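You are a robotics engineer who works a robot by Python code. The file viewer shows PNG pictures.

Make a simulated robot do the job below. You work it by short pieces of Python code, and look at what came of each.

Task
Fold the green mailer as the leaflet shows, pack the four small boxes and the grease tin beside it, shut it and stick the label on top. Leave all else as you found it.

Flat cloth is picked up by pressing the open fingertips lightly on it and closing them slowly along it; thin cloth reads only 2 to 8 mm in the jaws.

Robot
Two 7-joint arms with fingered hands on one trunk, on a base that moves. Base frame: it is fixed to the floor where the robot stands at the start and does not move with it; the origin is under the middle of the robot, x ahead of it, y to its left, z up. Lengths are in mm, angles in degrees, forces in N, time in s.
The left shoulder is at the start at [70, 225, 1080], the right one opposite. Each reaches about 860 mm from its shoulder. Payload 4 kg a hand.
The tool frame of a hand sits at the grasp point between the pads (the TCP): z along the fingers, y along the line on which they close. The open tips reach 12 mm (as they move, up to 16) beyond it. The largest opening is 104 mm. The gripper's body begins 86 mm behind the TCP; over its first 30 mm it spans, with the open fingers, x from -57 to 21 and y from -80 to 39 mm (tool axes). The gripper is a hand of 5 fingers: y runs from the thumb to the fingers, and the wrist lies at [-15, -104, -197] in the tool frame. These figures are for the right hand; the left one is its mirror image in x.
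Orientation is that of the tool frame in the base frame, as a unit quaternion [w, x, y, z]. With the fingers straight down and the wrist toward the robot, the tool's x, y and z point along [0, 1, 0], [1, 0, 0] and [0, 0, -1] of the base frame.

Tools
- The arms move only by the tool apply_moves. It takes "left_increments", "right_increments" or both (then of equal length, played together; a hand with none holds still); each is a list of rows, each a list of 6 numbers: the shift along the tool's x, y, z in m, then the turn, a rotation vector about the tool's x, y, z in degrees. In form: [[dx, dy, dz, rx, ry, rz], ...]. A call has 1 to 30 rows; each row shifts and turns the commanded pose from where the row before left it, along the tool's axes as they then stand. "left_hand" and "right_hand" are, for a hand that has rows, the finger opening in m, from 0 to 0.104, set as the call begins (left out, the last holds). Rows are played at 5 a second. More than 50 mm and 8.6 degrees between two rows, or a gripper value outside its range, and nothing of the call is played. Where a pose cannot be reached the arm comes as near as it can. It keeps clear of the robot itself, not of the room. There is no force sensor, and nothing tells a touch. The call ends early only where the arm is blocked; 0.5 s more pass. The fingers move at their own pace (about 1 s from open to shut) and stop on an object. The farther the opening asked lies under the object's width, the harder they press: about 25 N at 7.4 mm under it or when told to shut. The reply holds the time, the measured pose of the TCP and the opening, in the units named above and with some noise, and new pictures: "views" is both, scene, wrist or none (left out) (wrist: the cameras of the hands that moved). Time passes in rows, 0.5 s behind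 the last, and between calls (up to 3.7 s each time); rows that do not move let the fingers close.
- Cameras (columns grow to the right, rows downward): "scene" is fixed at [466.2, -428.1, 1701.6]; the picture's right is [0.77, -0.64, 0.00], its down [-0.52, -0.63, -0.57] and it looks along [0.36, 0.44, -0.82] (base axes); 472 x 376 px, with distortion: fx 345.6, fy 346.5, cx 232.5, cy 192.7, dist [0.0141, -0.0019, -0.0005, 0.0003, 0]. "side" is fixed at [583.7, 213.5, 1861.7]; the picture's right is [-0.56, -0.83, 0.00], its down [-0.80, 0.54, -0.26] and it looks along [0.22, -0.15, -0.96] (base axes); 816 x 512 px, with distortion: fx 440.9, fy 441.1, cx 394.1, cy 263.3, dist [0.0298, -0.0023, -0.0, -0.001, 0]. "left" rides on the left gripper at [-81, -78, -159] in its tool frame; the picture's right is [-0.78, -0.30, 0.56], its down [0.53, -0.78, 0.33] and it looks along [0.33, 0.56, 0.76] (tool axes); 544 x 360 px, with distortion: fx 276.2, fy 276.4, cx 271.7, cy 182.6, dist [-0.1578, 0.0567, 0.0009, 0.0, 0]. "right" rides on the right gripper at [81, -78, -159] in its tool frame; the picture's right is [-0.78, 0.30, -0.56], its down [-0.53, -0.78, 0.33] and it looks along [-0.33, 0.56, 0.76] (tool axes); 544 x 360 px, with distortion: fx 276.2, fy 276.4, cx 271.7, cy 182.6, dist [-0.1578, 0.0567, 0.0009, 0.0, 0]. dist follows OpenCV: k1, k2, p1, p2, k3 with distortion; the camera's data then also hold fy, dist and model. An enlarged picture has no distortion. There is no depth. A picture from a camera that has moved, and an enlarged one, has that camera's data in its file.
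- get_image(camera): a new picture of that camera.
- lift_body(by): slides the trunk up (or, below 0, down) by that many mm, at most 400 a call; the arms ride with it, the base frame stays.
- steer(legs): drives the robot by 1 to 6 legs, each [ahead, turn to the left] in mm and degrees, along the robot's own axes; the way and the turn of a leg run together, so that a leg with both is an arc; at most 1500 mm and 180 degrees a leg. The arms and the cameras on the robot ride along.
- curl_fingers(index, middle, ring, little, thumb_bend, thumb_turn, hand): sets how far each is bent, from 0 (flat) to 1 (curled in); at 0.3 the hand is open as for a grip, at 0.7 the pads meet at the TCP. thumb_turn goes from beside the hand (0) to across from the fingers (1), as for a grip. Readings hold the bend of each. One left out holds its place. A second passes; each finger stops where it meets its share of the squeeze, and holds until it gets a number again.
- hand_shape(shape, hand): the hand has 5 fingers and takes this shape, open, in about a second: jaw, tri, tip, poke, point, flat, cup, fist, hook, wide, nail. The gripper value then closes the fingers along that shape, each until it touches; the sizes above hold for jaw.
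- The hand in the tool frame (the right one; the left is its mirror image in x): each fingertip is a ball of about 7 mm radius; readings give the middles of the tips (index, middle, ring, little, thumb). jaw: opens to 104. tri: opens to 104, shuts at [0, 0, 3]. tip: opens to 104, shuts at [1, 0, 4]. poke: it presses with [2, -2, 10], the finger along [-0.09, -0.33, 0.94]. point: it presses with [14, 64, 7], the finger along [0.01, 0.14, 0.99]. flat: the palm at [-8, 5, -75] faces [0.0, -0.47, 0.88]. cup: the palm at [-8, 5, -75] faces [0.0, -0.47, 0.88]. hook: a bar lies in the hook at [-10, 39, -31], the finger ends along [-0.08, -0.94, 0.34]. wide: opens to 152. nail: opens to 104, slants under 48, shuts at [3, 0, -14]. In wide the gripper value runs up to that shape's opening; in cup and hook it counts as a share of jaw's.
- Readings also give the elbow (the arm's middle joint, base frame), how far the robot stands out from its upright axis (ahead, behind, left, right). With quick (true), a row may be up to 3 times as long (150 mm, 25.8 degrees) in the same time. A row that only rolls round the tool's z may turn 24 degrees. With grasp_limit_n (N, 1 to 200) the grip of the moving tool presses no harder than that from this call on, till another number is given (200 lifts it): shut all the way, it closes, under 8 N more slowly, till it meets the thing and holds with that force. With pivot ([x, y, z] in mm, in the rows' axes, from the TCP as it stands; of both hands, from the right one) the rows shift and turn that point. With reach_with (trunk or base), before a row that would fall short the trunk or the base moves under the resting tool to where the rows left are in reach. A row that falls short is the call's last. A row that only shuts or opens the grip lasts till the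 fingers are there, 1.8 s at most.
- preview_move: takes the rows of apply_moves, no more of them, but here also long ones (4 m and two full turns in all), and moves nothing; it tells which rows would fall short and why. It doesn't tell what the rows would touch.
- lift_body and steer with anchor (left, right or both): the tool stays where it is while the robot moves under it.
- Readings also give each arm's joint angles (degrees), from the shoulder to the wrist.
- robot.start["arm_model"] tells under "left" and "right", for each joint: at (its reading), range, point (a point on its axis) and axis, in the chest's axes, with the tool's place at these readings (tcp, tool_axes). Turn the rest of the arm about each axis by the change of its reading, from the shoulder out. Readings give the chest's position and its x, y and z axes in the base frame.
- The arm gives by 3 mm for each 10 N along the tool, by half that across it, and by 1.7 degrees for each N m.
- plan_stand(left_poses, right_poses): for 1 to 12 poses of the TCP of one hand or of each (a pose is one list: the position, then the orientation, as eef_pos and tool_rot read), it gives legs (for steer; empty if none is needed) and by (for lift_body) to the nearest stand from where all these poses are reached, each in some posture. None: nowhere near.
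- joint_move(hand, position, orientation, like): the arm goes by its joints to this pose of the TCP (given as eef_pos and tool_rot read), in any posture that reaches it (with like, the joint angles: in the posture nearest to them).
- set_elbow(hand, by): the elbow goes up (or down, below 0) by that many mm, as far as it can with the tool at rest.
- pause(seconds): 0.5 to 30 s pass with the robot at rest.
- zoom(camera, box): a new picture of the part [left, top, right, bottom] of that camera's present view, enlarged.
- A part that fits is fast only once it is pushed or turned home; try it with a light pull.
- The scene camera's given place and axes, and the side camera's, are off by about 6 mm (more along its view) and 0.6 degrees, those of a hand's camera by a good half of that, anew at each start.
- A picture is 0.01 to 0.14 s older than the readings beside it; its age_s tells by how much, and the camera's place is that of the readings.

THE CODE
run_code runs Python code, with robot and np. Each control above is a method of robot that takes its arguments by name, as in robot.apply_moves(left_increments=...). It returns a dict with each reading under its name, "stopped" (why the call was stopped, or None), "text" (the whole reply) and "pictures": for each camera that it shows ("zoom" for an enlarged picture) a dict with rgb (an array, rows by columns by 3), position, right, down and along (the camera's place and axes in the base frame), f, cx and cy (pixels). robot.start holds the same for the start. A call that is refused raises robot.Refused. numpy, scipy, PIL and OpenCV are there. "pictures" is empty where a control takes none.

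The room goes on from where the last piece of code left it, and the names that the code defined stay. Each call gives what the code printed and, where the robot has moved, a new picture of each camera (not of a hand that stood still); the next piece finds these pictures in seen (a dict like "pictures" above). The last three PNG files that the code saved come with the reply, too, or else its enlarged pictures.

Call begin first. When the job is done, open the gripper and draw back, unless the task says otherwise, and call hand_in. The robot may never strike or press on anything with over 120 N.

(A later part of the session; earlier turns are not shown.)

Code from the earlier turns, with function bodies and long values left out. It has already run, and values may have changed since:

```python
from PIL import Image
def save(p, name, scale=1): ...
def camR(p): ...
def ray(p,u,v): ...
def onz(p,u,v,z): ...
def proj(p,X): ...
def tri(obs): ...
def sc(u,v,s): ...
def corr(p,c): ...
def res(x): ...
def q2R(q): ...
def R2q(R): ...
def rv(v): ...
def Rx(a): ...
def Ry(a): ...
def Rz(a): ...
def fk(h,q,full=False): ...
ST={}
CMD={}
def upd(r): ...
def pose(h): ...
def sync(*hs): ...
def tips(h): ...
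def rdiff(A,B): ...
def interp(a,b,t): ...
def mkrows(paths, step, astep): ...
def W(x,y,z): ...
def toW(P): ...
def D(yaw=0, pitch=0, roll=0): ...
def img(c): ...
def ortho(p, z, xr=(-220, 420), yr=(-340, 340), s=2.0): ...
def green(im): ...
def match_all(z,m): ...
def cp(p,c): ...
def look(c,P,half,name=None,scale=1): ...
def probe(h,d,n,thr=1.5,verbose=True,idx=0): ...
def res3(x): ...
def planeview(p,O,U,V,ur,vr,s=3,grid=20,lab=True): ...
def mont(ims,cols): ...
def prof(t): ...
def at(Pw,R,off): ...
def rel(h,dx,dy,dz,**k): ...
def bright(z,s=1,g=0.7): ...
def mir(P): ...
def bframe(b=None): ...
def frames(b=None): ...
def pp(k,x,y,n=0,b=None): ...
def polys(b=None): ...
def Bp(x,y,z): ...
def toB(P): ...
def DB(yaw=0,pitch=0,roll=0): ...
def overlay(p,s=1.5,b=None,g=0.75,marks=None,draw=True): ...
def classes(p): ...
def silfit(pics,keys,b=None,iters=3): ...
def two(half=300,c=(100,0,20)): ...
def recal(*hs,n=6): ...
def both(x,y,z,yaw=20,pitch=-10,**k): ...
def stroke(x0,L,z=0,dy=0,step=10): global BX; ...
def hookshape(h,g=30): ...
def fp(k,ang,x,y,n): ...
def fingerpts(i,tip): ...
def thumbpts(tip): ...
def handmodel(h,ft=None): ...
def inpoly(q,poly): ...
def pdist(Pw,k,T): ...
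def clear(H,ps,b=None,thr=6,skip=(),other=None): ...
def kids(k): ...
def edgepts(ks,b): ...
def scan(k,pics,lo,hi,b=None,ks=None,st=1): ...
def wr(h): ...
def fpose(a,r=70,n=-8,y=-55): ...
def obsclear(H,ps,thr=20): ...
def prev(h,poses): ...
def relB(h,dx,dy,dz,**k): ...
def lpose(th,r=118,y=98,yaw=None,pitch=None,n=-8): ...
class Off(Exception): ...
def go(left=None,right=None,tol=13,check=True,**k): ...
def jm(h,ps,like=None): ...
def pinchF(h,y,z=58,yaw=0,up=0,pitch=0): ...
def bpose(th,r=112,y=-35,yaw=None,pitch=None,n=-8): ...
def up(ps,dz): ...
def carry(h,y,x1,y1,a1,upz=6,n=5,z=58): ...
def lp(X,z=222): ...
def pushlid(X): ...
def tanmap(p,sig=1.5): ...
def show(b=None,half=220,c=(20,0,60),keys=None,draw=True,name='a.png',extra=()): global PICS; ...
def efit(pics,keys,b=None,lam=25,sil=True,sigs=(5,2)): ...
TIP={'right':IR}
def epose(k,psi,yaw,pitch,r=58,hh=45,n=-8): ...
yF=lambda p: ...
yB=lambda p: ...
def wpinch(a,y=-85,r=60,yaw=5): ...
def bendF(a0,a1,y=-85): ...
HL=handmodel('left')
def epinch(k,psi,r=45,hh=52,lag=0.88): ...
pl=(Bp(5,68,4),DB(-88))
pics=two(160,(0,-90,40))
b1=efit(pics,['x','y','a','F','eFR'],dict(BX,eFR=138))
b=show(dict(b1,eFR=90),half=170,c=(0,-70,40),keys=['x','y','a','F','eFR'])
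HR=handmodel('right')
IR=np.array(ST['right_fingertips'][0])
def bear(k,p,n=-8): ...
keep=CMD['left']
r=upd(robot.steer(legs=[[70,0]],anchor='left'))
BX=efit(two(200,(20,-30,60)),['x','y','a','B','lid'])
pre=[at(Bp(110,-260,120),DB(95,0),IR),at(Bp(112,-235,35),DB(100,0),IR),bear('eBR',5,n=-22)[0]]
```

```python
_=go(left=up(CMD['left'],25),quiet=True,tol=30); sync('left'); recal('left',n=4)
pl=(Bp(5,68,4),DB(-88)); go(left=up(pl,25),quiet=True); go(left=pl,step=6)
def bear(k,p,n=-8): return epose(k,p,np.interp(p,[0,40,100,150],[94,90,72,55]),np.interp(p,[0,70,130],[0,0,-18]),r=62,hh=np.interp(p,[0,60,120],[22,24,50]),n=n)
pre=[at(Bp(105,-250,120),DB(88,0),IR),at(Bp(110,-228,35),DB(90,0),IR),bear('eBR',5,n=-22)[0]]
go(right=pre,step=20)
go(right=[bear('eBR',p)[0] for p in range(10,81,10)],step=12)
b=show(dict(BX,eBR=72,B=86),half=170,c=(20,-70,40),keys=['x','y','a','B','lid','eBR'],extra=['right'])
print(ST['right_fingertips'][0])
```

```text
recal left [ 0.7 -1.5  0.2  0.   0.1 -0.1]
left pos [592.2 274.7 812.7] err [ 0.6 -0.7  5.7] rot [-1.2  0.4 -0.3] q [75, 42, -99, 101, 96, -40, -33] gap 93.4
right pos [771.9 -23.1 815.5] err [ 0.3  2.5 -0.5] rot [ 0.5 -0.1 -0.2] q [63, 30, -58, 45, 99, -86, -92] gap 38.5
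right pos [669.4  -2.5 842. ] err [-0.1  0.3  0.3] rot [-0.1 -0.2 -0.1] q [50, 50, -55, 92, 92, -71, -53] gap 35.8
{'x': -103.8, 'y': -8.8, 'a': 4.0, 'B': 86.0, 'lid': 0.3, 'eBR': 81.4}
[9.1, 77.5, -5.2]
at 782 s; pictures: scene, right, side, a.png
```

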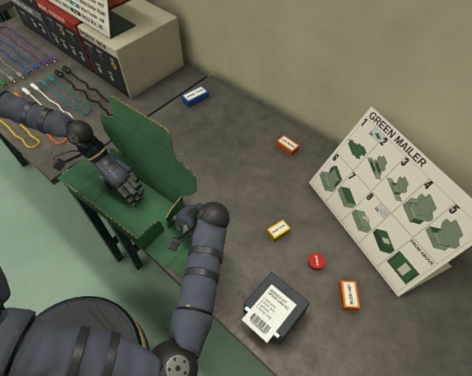

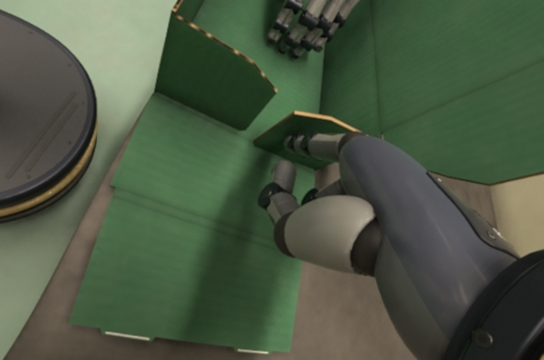

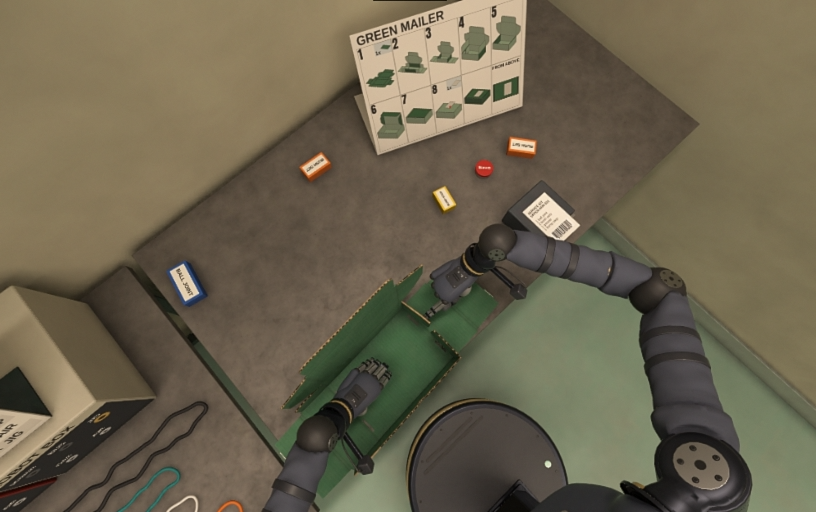

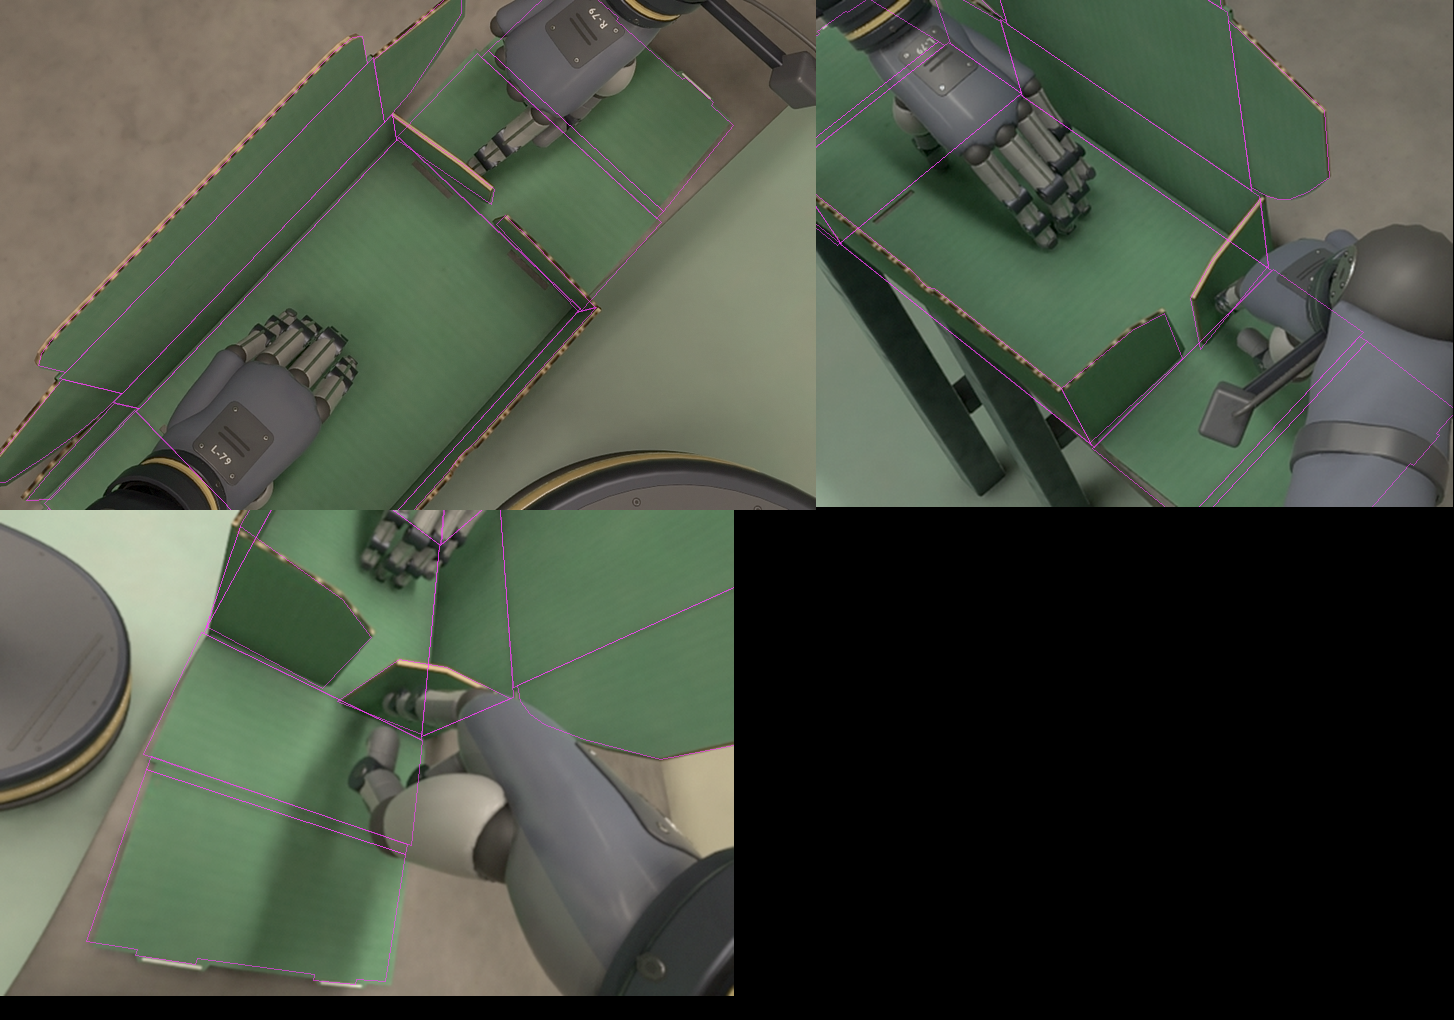

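```python
BX=b
go(right=[bear('eBR',p)[0] for p in list(range(90,131,10))+[138]],step=12)
pics=two(160,(20,-90,40))
go(right=[bear('eBR',p,n=-10)[0] for p in (120,100,80,65)]+[at(Bp(10,-250,110),DB(75,0),IR)],step=12,quiet=True)
b1=efit(pics,['B','eBR'],dict(BX,eBR=138,B=82))
b=show(dict(BX,eBR=90,B=83),half=170,c=(20,-70,40),keys=['x','y','a','B','lid','eBR','eFR','F'])
```

```text
right pos [639.3  59.7 873.9] err [-1.8 -0.3 -0.1] rot [-0.  -0.  -0.2] q [60, 41, -64, 103, 73, -81, -9] gap 34.8
{'B': 79.5, 'eBR': 133.8}
{'x': -100.2, 'y': -7.3, 'a': 4.0, 'B': 81.4, 'lid': -1.9, 'eBR': 86.2, 'eFR': 86.1, 'F': 86.0}
at 792 s; pictures: scene, right, side, a.png
```

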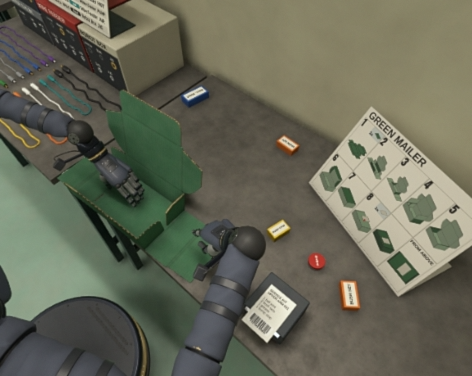

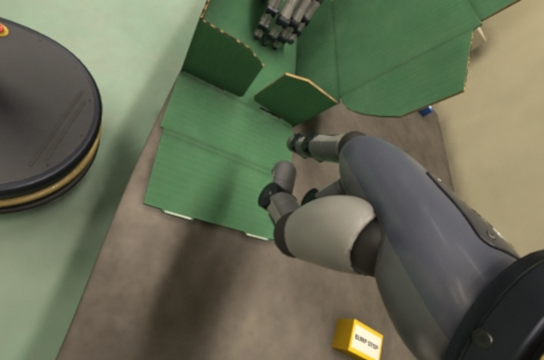

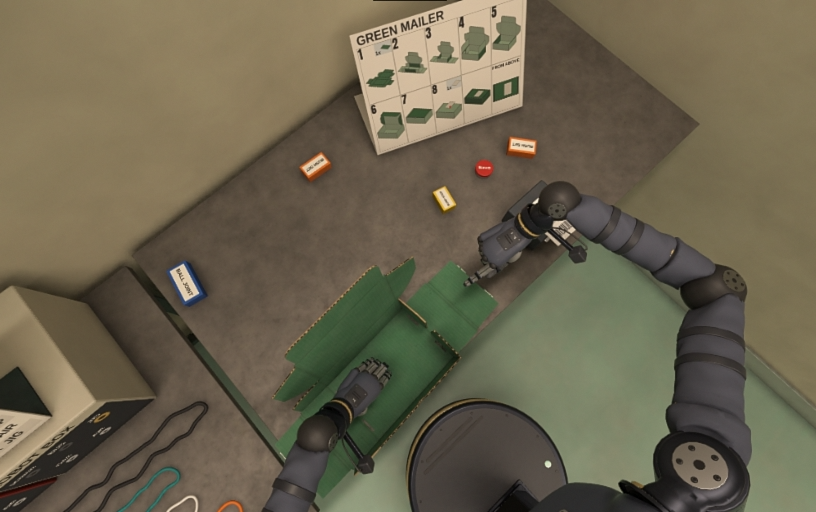

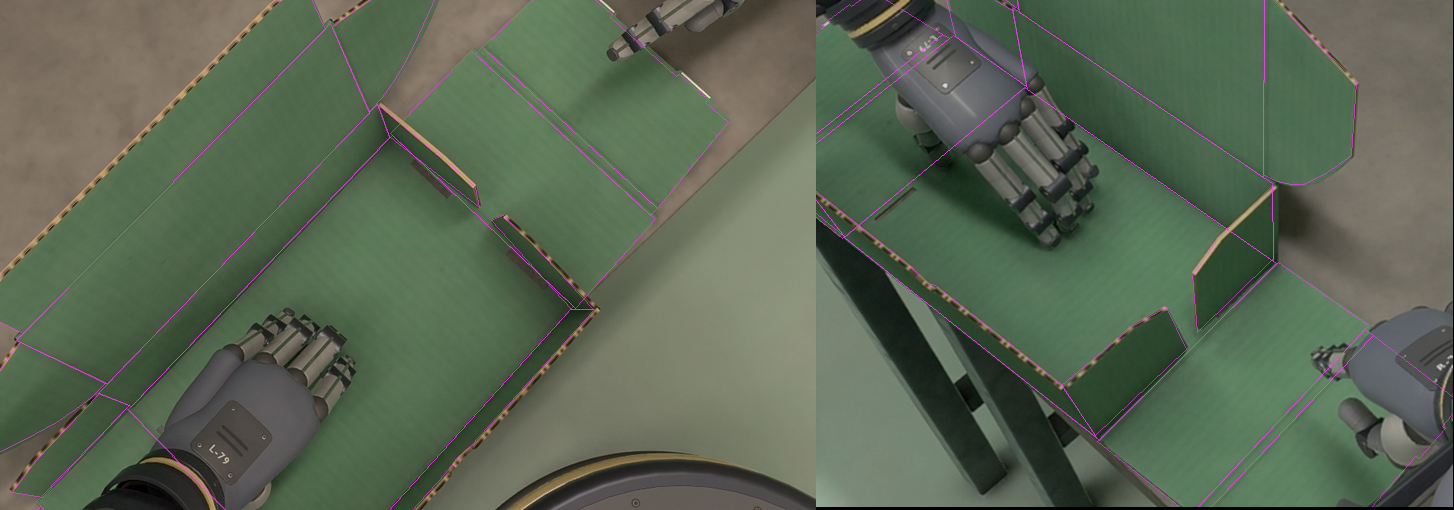

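```python
BX=b
go(left=[up(CMD['left'],125),(Bp(-40,280,160),DB(-70))],right=at(Bp(-10,-230,190),DB(80,0),IR),quiet=True)
upd(robot.hand_shape(shape='jaw',hand='right')); upd(robot.hand_shape(shape='point',hand='left')); upd(robot.pause(seconds=1.5)); upd(robot.curl_fingers(index=0.15,hand='left')); go(rg=104,hold=4,quiet=True)
HL=handmodel('left'); HR=handmodel('right'); IL=np.array(ST['left_fingertips'][0]); TIP['left']=IL
BX=efit(two(220,(20,0,60)),['x','y','a','B','lid','F'])
pr=(Bp(0,-38,4),DB(88)); print(clear(HR,pr,skip=['base'],thr=15))
def fear(k,p,n=-8): return epose(k,p,np.interp(p,[0,60,110,140],[50,70,90,100]),np.interp(p,[0,70,130],[0,0,-18]),r=62,hh=np.interp(p,[0,60,120],[22,24,50]),n=n)
for p in(0,30,60,90,110,125,140):
    ps,bb=fear('eFL',p); print(p,clear(HL,ps,bb,other=(HR,pr)),obsclear(HL,ps))
for p in(0,30,60,90,110,125,140):
    ps,bb=bear('eBL',p); bb['eFL']=90; print(p,clear(HL,ps,bb,other=(HR,pr)),obsclear(HL,ps))
print(prev('left',[fear('eFL',p)[0] for p in(0,60,100,140)]+[bear('eBL',p)[0] for p in(0,60,100,140)])[:250])
Image.new('RGB',(8,8)).save('a.png')
```

```text
{'x': -101.5, 'y': -8.1, 'a': 4.1, 'B': 80.1, 'lid': -0.5, 'F': 86.6}
mid3/table:-6 idx3/table:-4 th3/table:-4 ring3/table:-1 mid2/table:10 idx2/table:12
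0 idx3/eFL:-0 idx2/eFL:0 idx1/eFL:5 
30 idx3/eFL:-0 idx2/eFL:1 
60 idx3/eFL:-0 idx2/eFL:1 
90 idx3/eFL:-0 idx2/eFL:0 
110 idx2/eFL:-1 idx3/eFL:-1 
125 idx2/eFL:-2 idx3/eFL:-2 
140 idx2/eFL:-2 idx3/eFL:-2 
0 idx1/eBL:-8 idx2/eBL:-8 idx3/eBL:-4 
30 idx2/eBL:-2 idx3/eBL:-2 idx1/eBL:-1 
60 idx3/eBL:-0 idx2/eBL:-0 idx1/eBL:6 
90 idx3/eBL:-0 idx2/eBL:0 
110 idx2/eBL:-1 idx3/eBL:-1 
125 idx2/eBL:-1 idx3/eBL:-1 
140 idx2/eBL:-1 idx3/eBL:-1 
every row is in reach
left fingertips at the last pose, as now bent (base frame): [[630.0, 299.0, 861.0], [597.0, 360.0, 934.0], [608.0, 372.0, 939.0], [617.0, 379.0, 944.0], [596.0, 322.0, 894.0]]
at 803 s; pictures: scene, right, left, side, a.png
```

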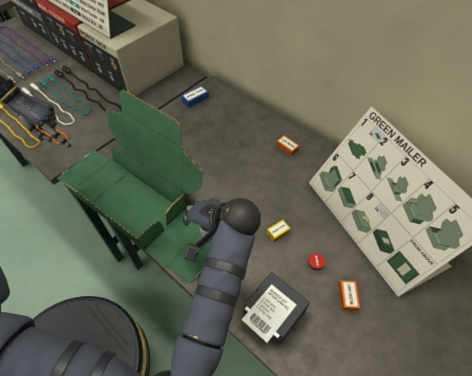

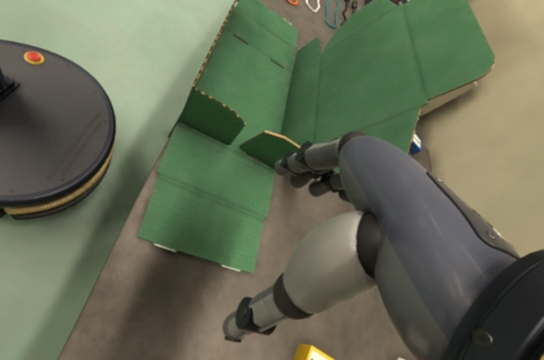

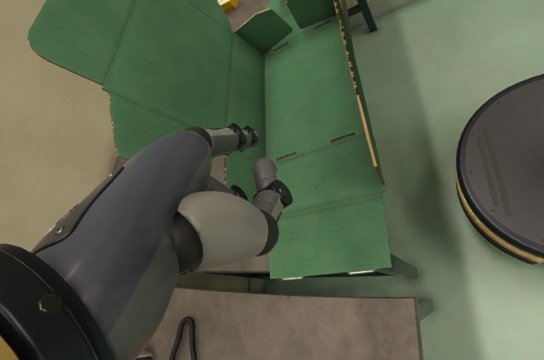

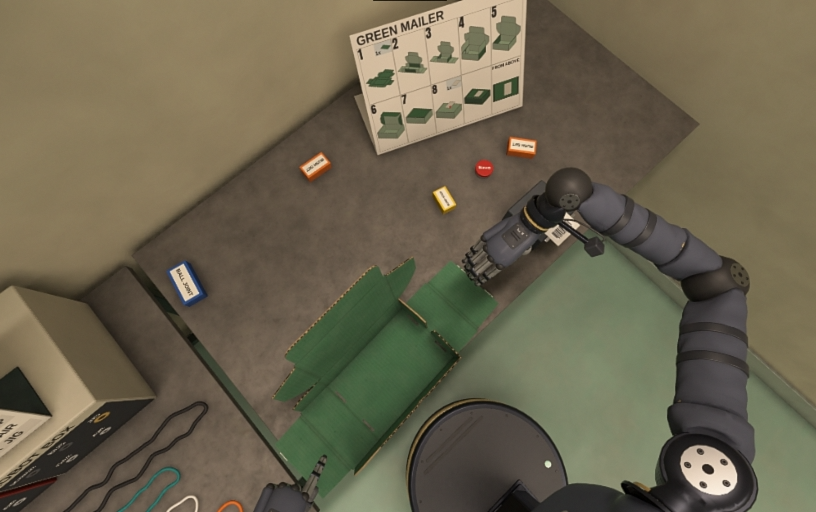

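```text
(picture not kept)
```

```python
go(right=up(pr,125),quiet=True); go(right=up(pr,20),quiet=True); go(right=pr,step=6)
go(left=[up(fear('eFL',0,n=-25)[0],100),fear('eFL',0,n=-25)[0]],step=20,quiet=True)
go(left=[fear('eFL',p)[0] for p in list(range(0,141,10))+[143]],step=12)
pics=two(160,(-20,90,40))
go(left=[fear('eFL',p,n=-10)[0] for p in (120,100,80,65)]+[at(Bp(-10,250,110),DB(-80,0),IL)],step=12,quiet=True)
b1=efit(pics,['F','eFL'],dict(BX,eFL=138))
b=show(dict(BX,eFL=90),half=170,c=(0,50,40),keys=['x','y','a','B','lid','eFL','F'],extra=['left','right'])
```

```text
right pos [611.5 173.6 812.3] err [0.5 2.5 5.3] rot [-1.2 -0.6  0.1] q [51, 31, -65, 93, 83, -64, -44] gap 100.8
Traceback (most recent call last):
  File "code83", line 3, in <module>
    go(left=[up(fear('eFL',0,n=-25)[0],100),fear('eFL',0,n=-25)[0]],step=20,quiet=True)
    ~~^^^^^^^^^^^^^^^^^^^^^^^^^^^^^^^^^^^^^^^^^^^^^^^^^^^^^^^^^^^^^^^^^^^^^^^^^^^^^^^^^
  File "code59", line 13, in go
    if 'fall short' in t: raise Off('preview: '+t[:400])
                          ^^^^^^^^^^^^^^^^^^^^^^^^^^^^^^
Off: preview: left hand would fall short: row 1, 2 (row 1: joint 4 at its end (1 is at the shoulder); short by 30.0 mm and 4.0 degrees; another posture of the arm reaches the last pose; with reach_with the robot looks for a place from which the rows are in reach)
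left fingertips at the last pose, as now bent (base frame): [[454.0, 367.0, 824.0], [397.0, 434.0, 873.0], [404.0, 448.0, 878.0], [411.0, 458.0, 883.0
at 809 s; pictures: scene, right, side
```

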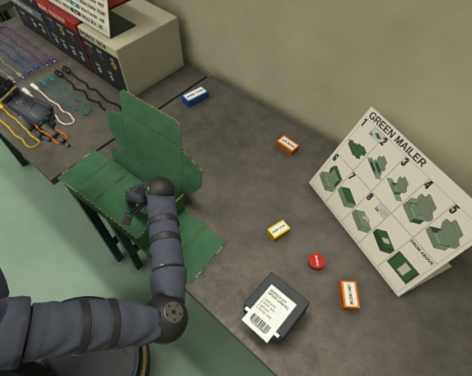

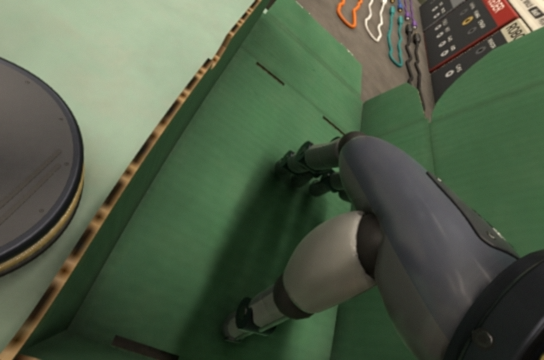

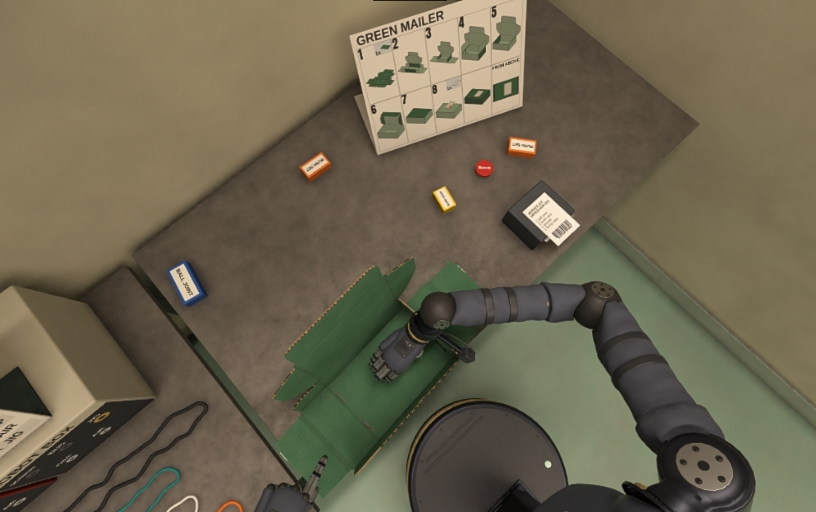

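```python
def fear(k,p,n=-8): return epose(k,p,np.interp(p,[0,60,110,140],[72,76,90,100]),np.interp(p,[0,70,130],[0,0,-18]),r=62,hh=np.interp(p,[0,60,120],[22,24,50]),n=n)
print([clear(HL,*fear('eFL',p)) for p in (0,20,40)])
pre=[at(Bp(-100,235,110),DB(-80,0),IL),at(Bp(-108,215,40),DB(-76,0),IL),fear('eFL',0,n=-20)[0]]; print([clear(HL,p_)+obsclear(HL,p_) for p_ in pre])
go(left=pre,step=20,quiet=True)
go(left=[fear('eFL',p)[0] for p in list(range(0,141,10))+[143]],step=12)
pics=two(160,(-20,90,40))
go(left=[fear('eFL',p,n=-10)[0] for p in (120,100,80,65)]+[at(Bp(-10,250,110),DB(-80,0),IL)],step=12,quiet=True)
b1=efit(pics,['F','eFL'],dict(BX,eFL=138))
b=show(dict(BX,eFL=90),half=170,c=(0,50,40),keys=['x','y','a','B','lid','eFL','F'],extra=['left','right'])
```

```text
['idx2/eFL:-1 idx3/eFL:-1 idx1/eFL:0', 'idx3/eFL:-0 idx2/eFL:-0 idx1/eFL:4', 'idx3/eFL:-0 idx2/eFL:1']
['', '', '']
left pos [550.9 356.1 873.5] err [2.1 1.4 1. ] rot [-0.2  0.  -0.1] q [87, 48, -101, 110, 95, -62, -36] gap 39.2
{'F': 76.6, 'eFL': 141.8}
{'x': -101.0, 'y': -8.2, 'a': 4.1, 'B': 80.8, 'lid': -1.3, 'eFL': 95.4, 'F': 75.7}
at 823 s; pictures: scene, right, left, side, a.png
```

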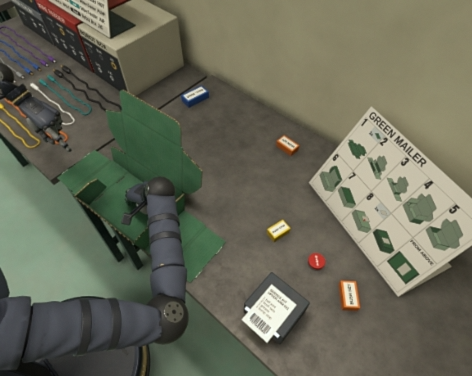

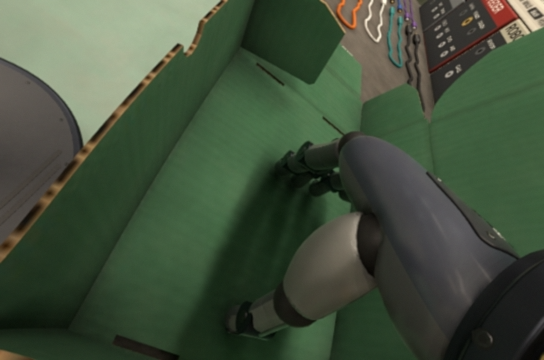

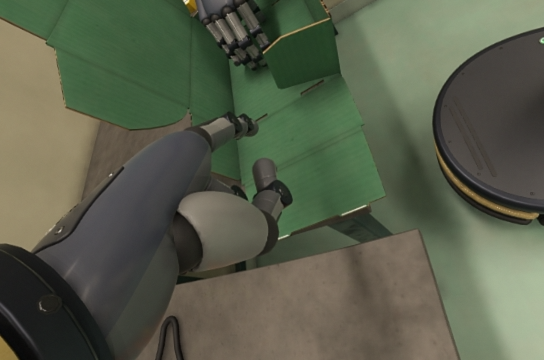

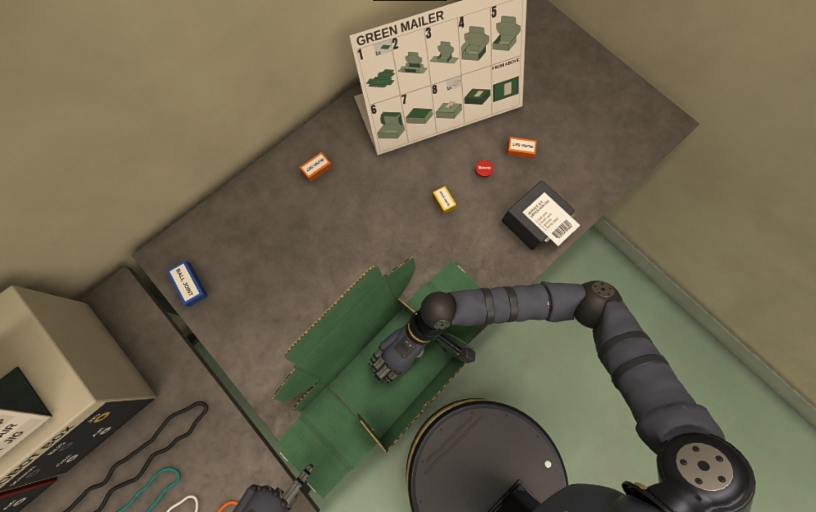

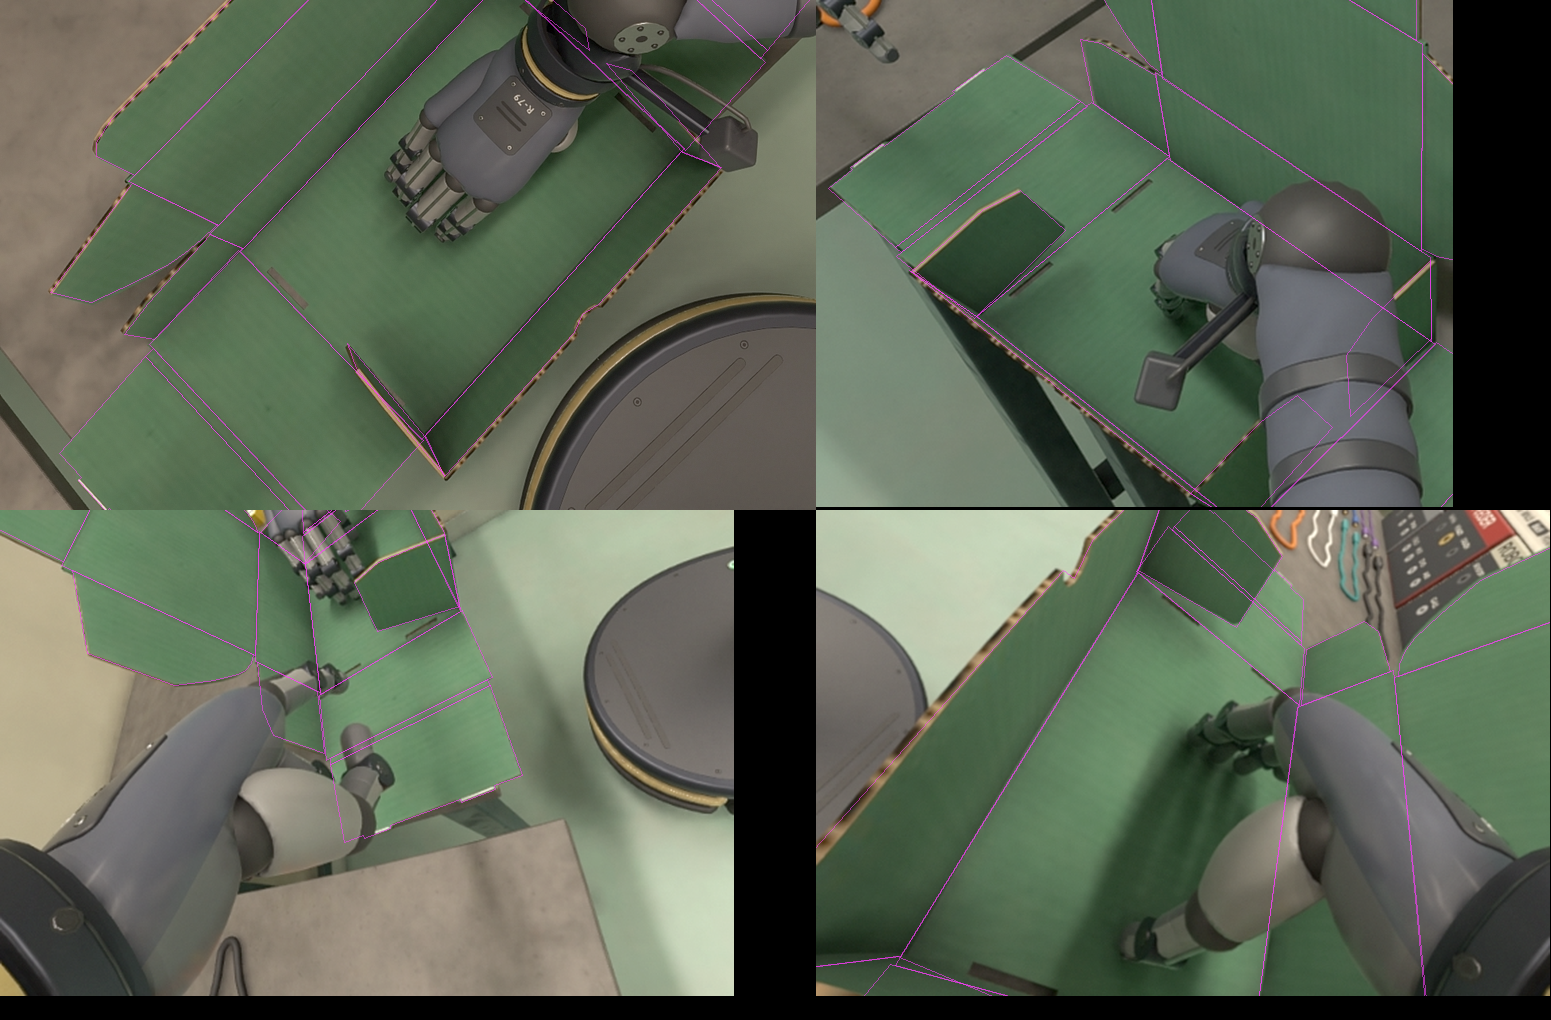

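```python
BX=b
pre=[at(Bp(100,250,115),DB(-88,0),IL),at(Bp(110,228,38),DB(-90,0),IL),bear('eBL',-3,n=-22)[0]]; print([clear(HL,p_)+obsclear(HL,p_) for p_ in pre])
go(left=pre,step=20,quiet=True)
go(left=[bear('eBL',p)[0] for p in list(range(0,141,10))+[143]],step=12)
pics=two(160,(20,90,40))
go(left=[bear('eBL',p,n=-10)[0] for p in (120,100,80,65)]+[at(Bp(10,250,110),DB(-75,0),IL)],step=12,quiet=True)
b1=efit(pics,['B','eBL'],dict(BX,eBL=138))
b=show(dict(BX,eBL=90),half=170,c=(0,50,40),keys=['x','y','a','B','lid','eFL','eBL','F'],extra=['left','right'])
```

```text
['', '', '']
left pos [582.7 359.3 877.5] err [-2.   1.7  1.2] rot [ 0.1 -0.   0.3] q [91, 47, -104, 109, 83, -58, 11] gap 39.2
{'B': 74.5, 'eBL': 141.1}
{'x': -101.6, 'y': -8.8, 'a': 3.9, 'B': 78.7, 'lid': -1.5, 'eFL': 94.8, 'eBL': 95.6, 'F': 76.4}
at 841 s; pictures: scene, left, side, a.png
```

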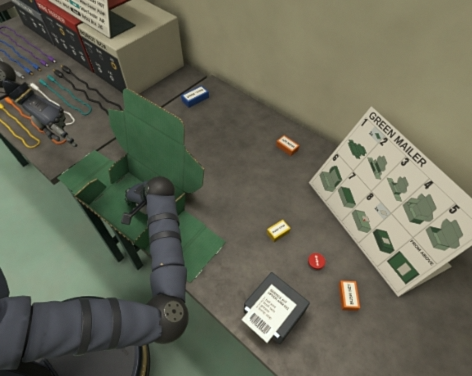

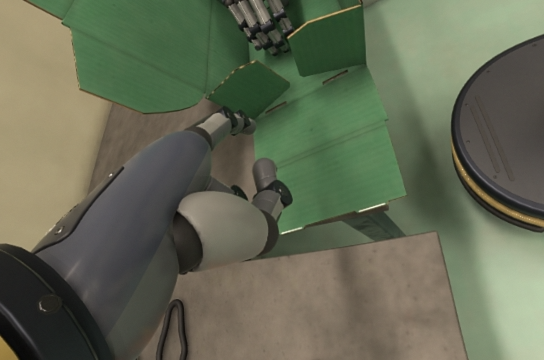

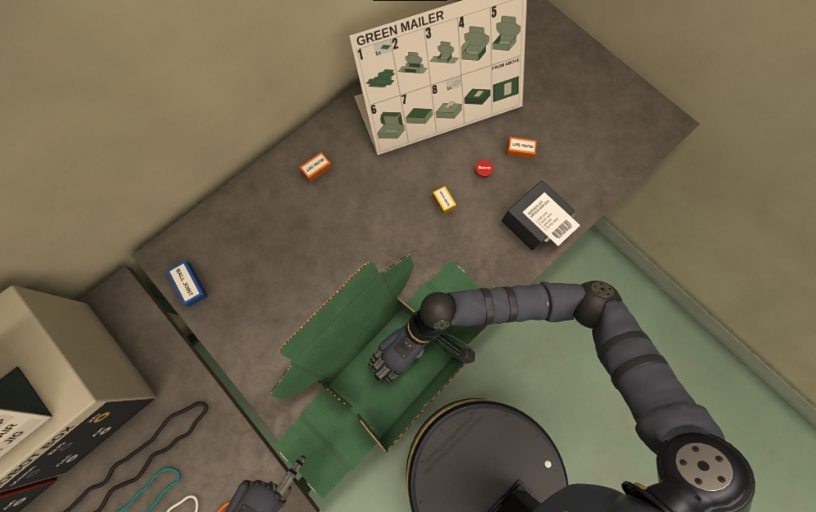

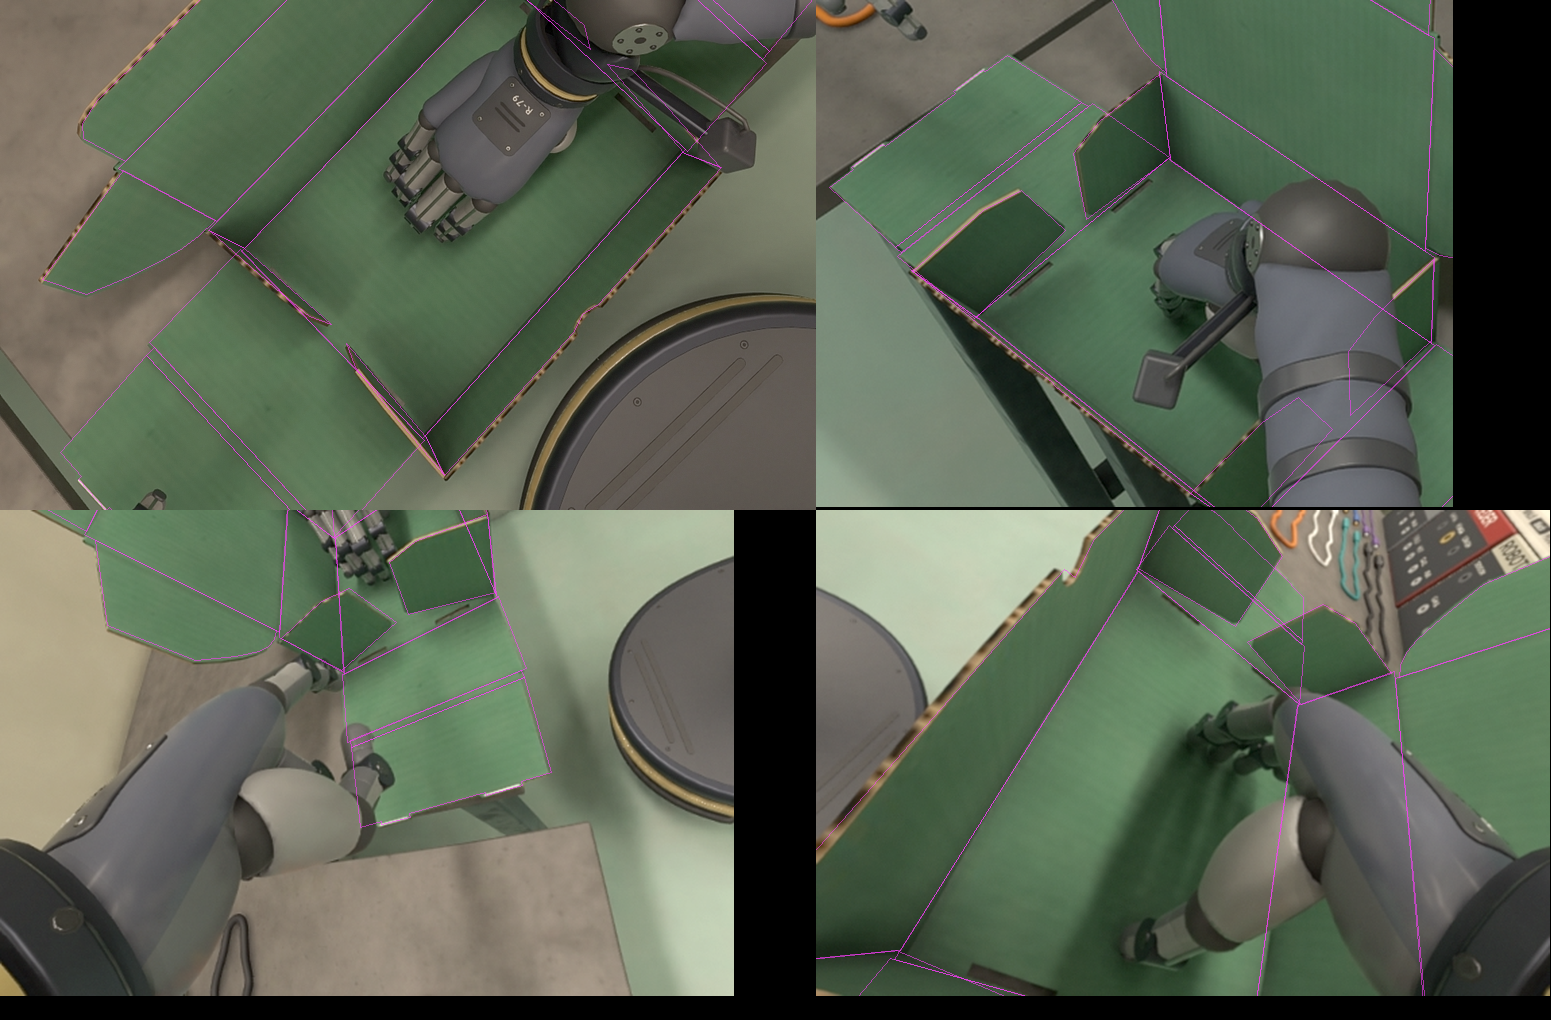

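```python
BX=b
R1=DB(-95,0); R2=DB(-62,0)
pre=[at(Bp(90,240,100),DB(-88,0),IL),at(Bp(125,215,62),R1,IL),at(Bp(125,108,58),R1,IL)]; print([clear(HL,p_)+obsclear(HL,p_) for p_ in pre])
e=at(fp('B',91,84+60,108,-7.5),R1,IL); print(clear(HL,e,dict(BX,B=91)))
pre2=[at(Bp(-60,230,110),DB(-78,0),IL),at(Bp(-125,190,75),DB(-72,0),IL),at(Bp(-125,100,62),R2,IL)]; print([clear(HL,p_)+obsclear(HL,p_) for p_ in pre2])
e2=at(fp('F',94,-84-62,100,-7.5),R2,IL); print(clear(HL,e2,dict(BX,F=94)))
print(prev('left',pre+[e]+pre[::-1]+pre2+[e2])[:300])
Image.new('RGB',(8,8)).save('a.png')
```

```text
['', '', 'palm/dL:5']
idx1/dL:-1 idx2/dL:-1 idx2/lid:-1 idx3/B:-1 idx2/B:-1 palm/dL:-0
['', '', '']
idx3/F:-1 idx2/F:1
left hand would fall short: row 10 (row 10: joint 4 at its end (1 is at the shoulder); short by 12.0 mm and 1.0 degrees; another posture of the arm reaches the last pose; with reach_with the robot looks for a place from which the rows are in reach)
left fingertips at the last pose, as now bent (base
at 843 s; pictures: scene, side, a.png
```

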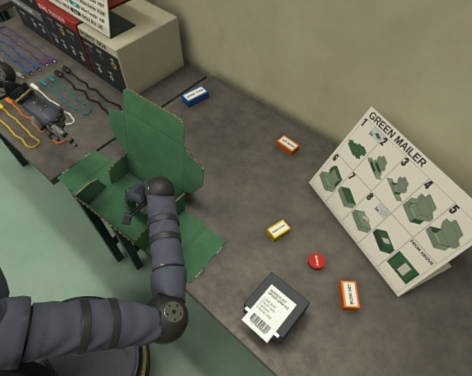

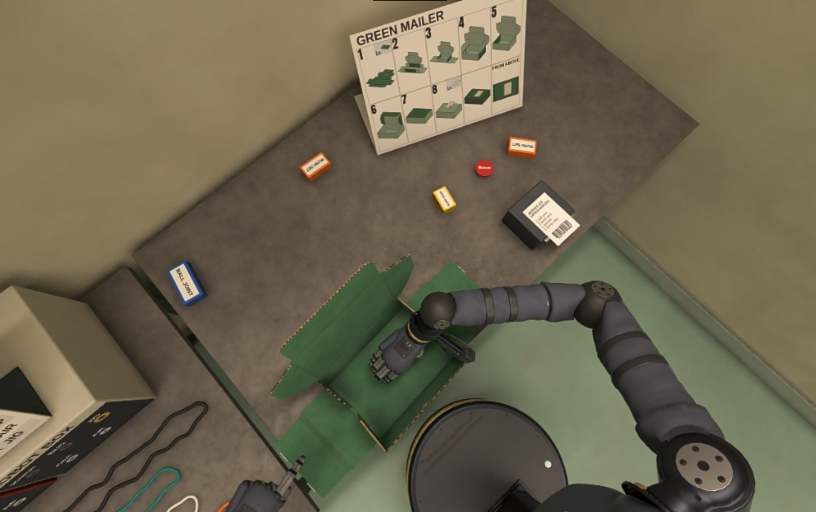

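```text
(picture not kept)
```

```python
R1=DB(-99,8); R2=DB(-74,0)
pre=[at(Bp(90,240,100),DB(-88,0),IL),at(Bp(130,215,62),R1,IL),at(Bp(128,110,56),R1,IL)]
e=at(fp('B',91,84+58,110,-7.5),R1,IL); print(clear(HL,pre[-1]),'|',clear(HL,e,dict(BX,B=91)))
go(left=pre,step=20,quiet=True); go(left=e,step=5,hold=3,quiet=True); go(left=pre[::-1],step=15,quiet=True)
pre2=[at(Bp(-60,230,110),DB(-80,0),IL),at(Bp(-122,190,75),DB(-78,0),IL),at(Bp(-122,108,62),R2,IL)]
e2=at(fp('F',95,-84-62,108,-7.5),R2,IL); print(clear(HL,pre2[-1]),'|',clear(HL,e2,dict(BX,F=94)))
go(left=pre2,step=20,quiet=True); go(left=e2,step=5,hold=3,quiet=True); go(left=pre2[::-1],step=15,quiet=True)
b=show(dict(BX,F=87,B=86),half=200,c=(0,0,60),keys=['x','y','a','B','lid','eFL','eBL','F'],extra=['left','right'])
```

```text
| idx3/B:-1 idx2/B:-0 idx2/dL:0 idx2/lid:1 idx1/dL:1 idx2/eBL:2
 | idx3/F:-2 idx2/F:-0
{'x': -100.4, 'y': -8.1, 'a': 3.9, 'B': 92.7, 'lid': -1.6, 'eFL': 95.4, 'eBL': 95.7, 'F': 86.1}
at 865 s; pictures: scene, left, side, a.png
```

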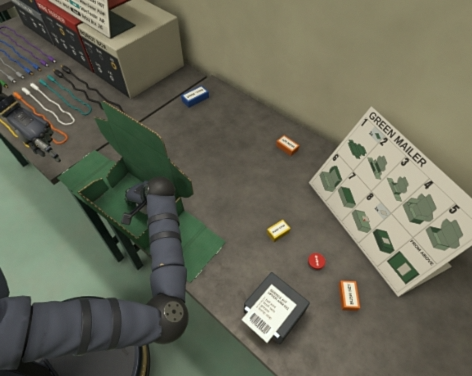

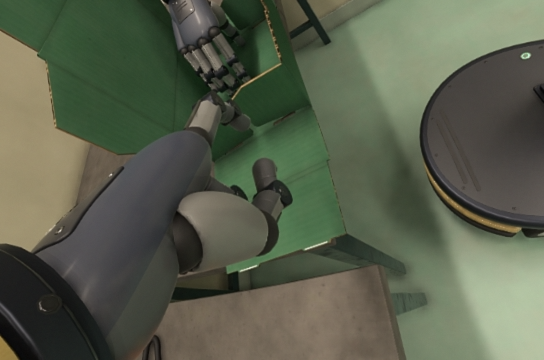

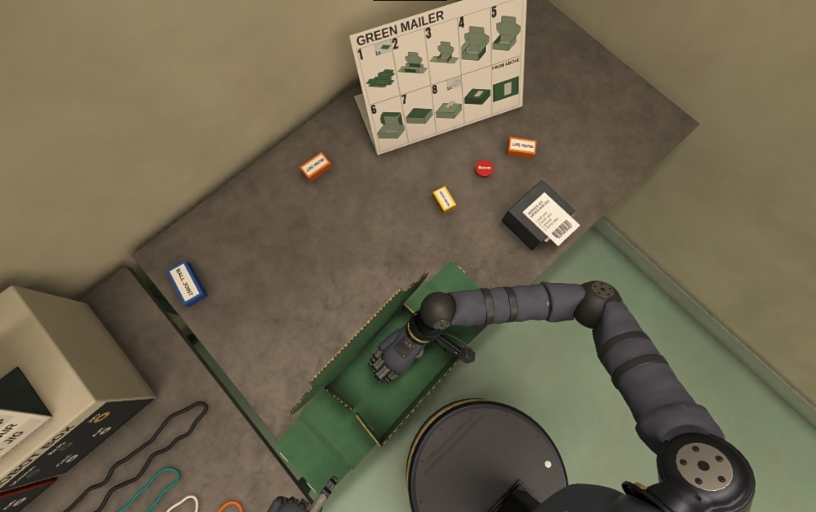

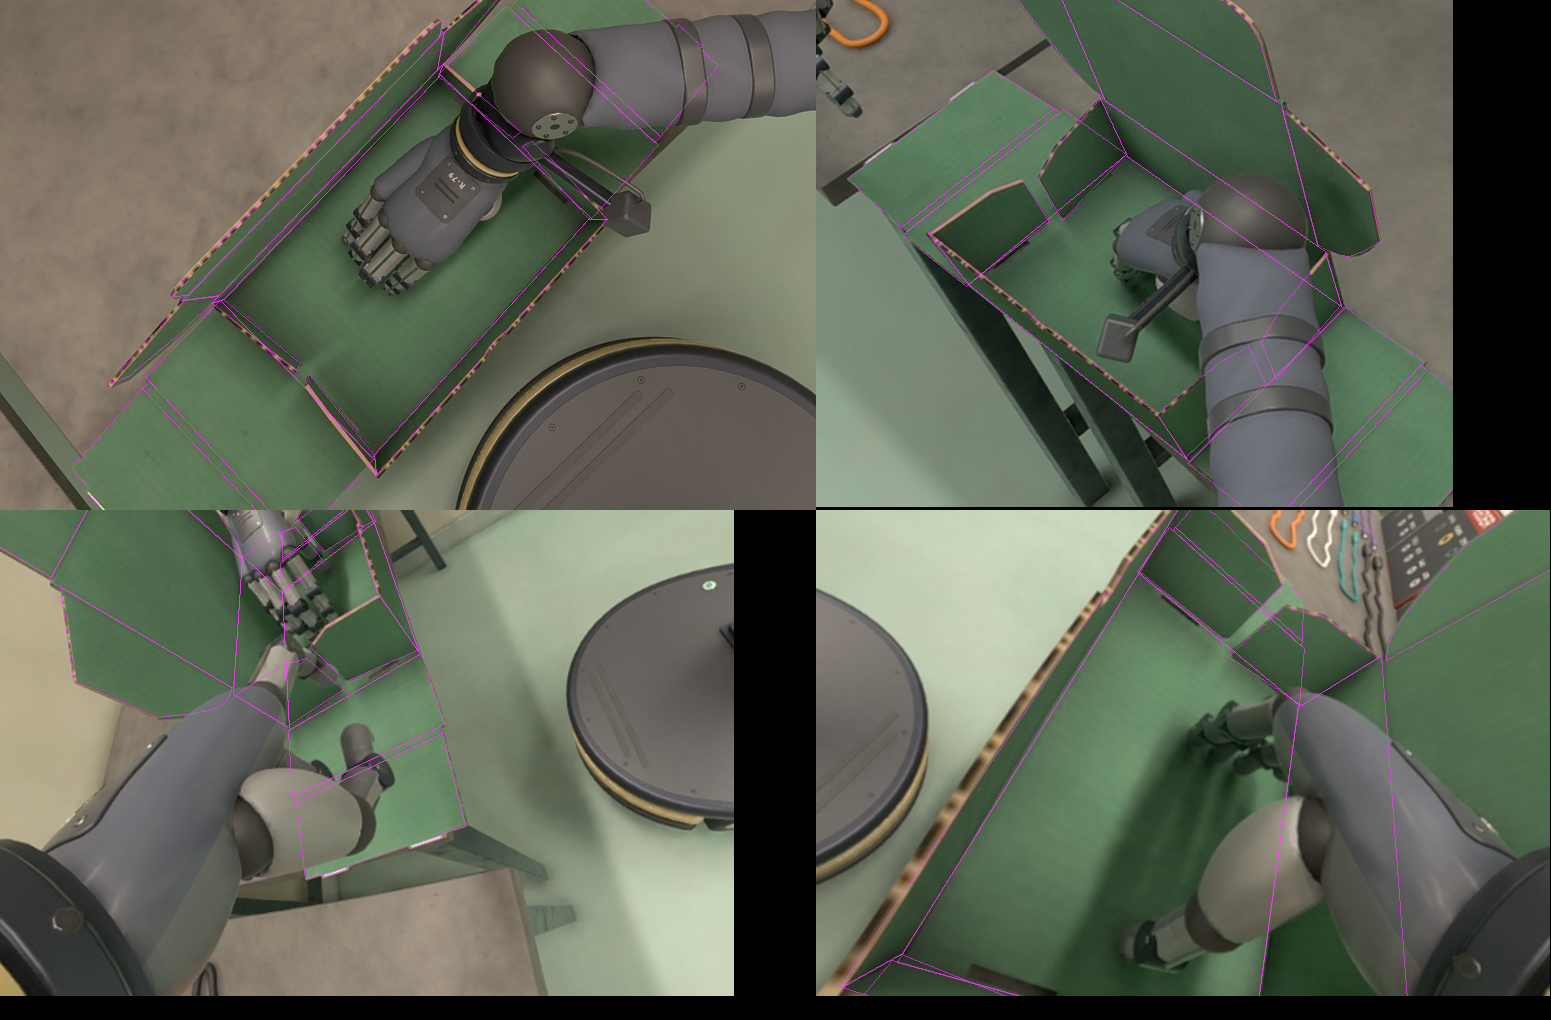

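```python
BX=b; print(ST['left_fingertips'][0])
upd(robot.hand_shape(shape='point',hand='left')); upd(robot.pause(seconds=1.5)); HL=handmodel('left'); IL=np.array(ST['left_fingertips'][0]); print(IL)
R_=DB(-55,15)
def lp(X,z=190): return at(Bp(X,95,z),R_,IL)
print(clear(HL,lp(40),thr=20,other=(HR,pose('right'))),clear(HL,lp(96),dict(BX,B=85,lid=-4),thr=10,other=(HR,pose('right'))))
go(left=[at(Bp(-10,200,190),DB(-70,10),IL),lp(45)],quiet=True); go(left=lp(94),step=5,hold=2,quiet=True); go(left=lp(45),step=10,quiet=True); robot.pause(seconds=2)
b=show(dict(BX,B=86),half=230,c=(20,0,90),keys=['B','lid'])
```

```text
[-12.5, 84.3, -23.3]
[-14.  63.   0.]
lit1/dL:20 lit2/dL:20 lit1/dL:3 lit2/dL:3 idx3/lid:5 ring1/dL:6 ring2/dL:6 idx2/lid:8
{'B': 85.2, 'lid': -2.3}
at 878 s; pictures: scene, left, side, a.png
```

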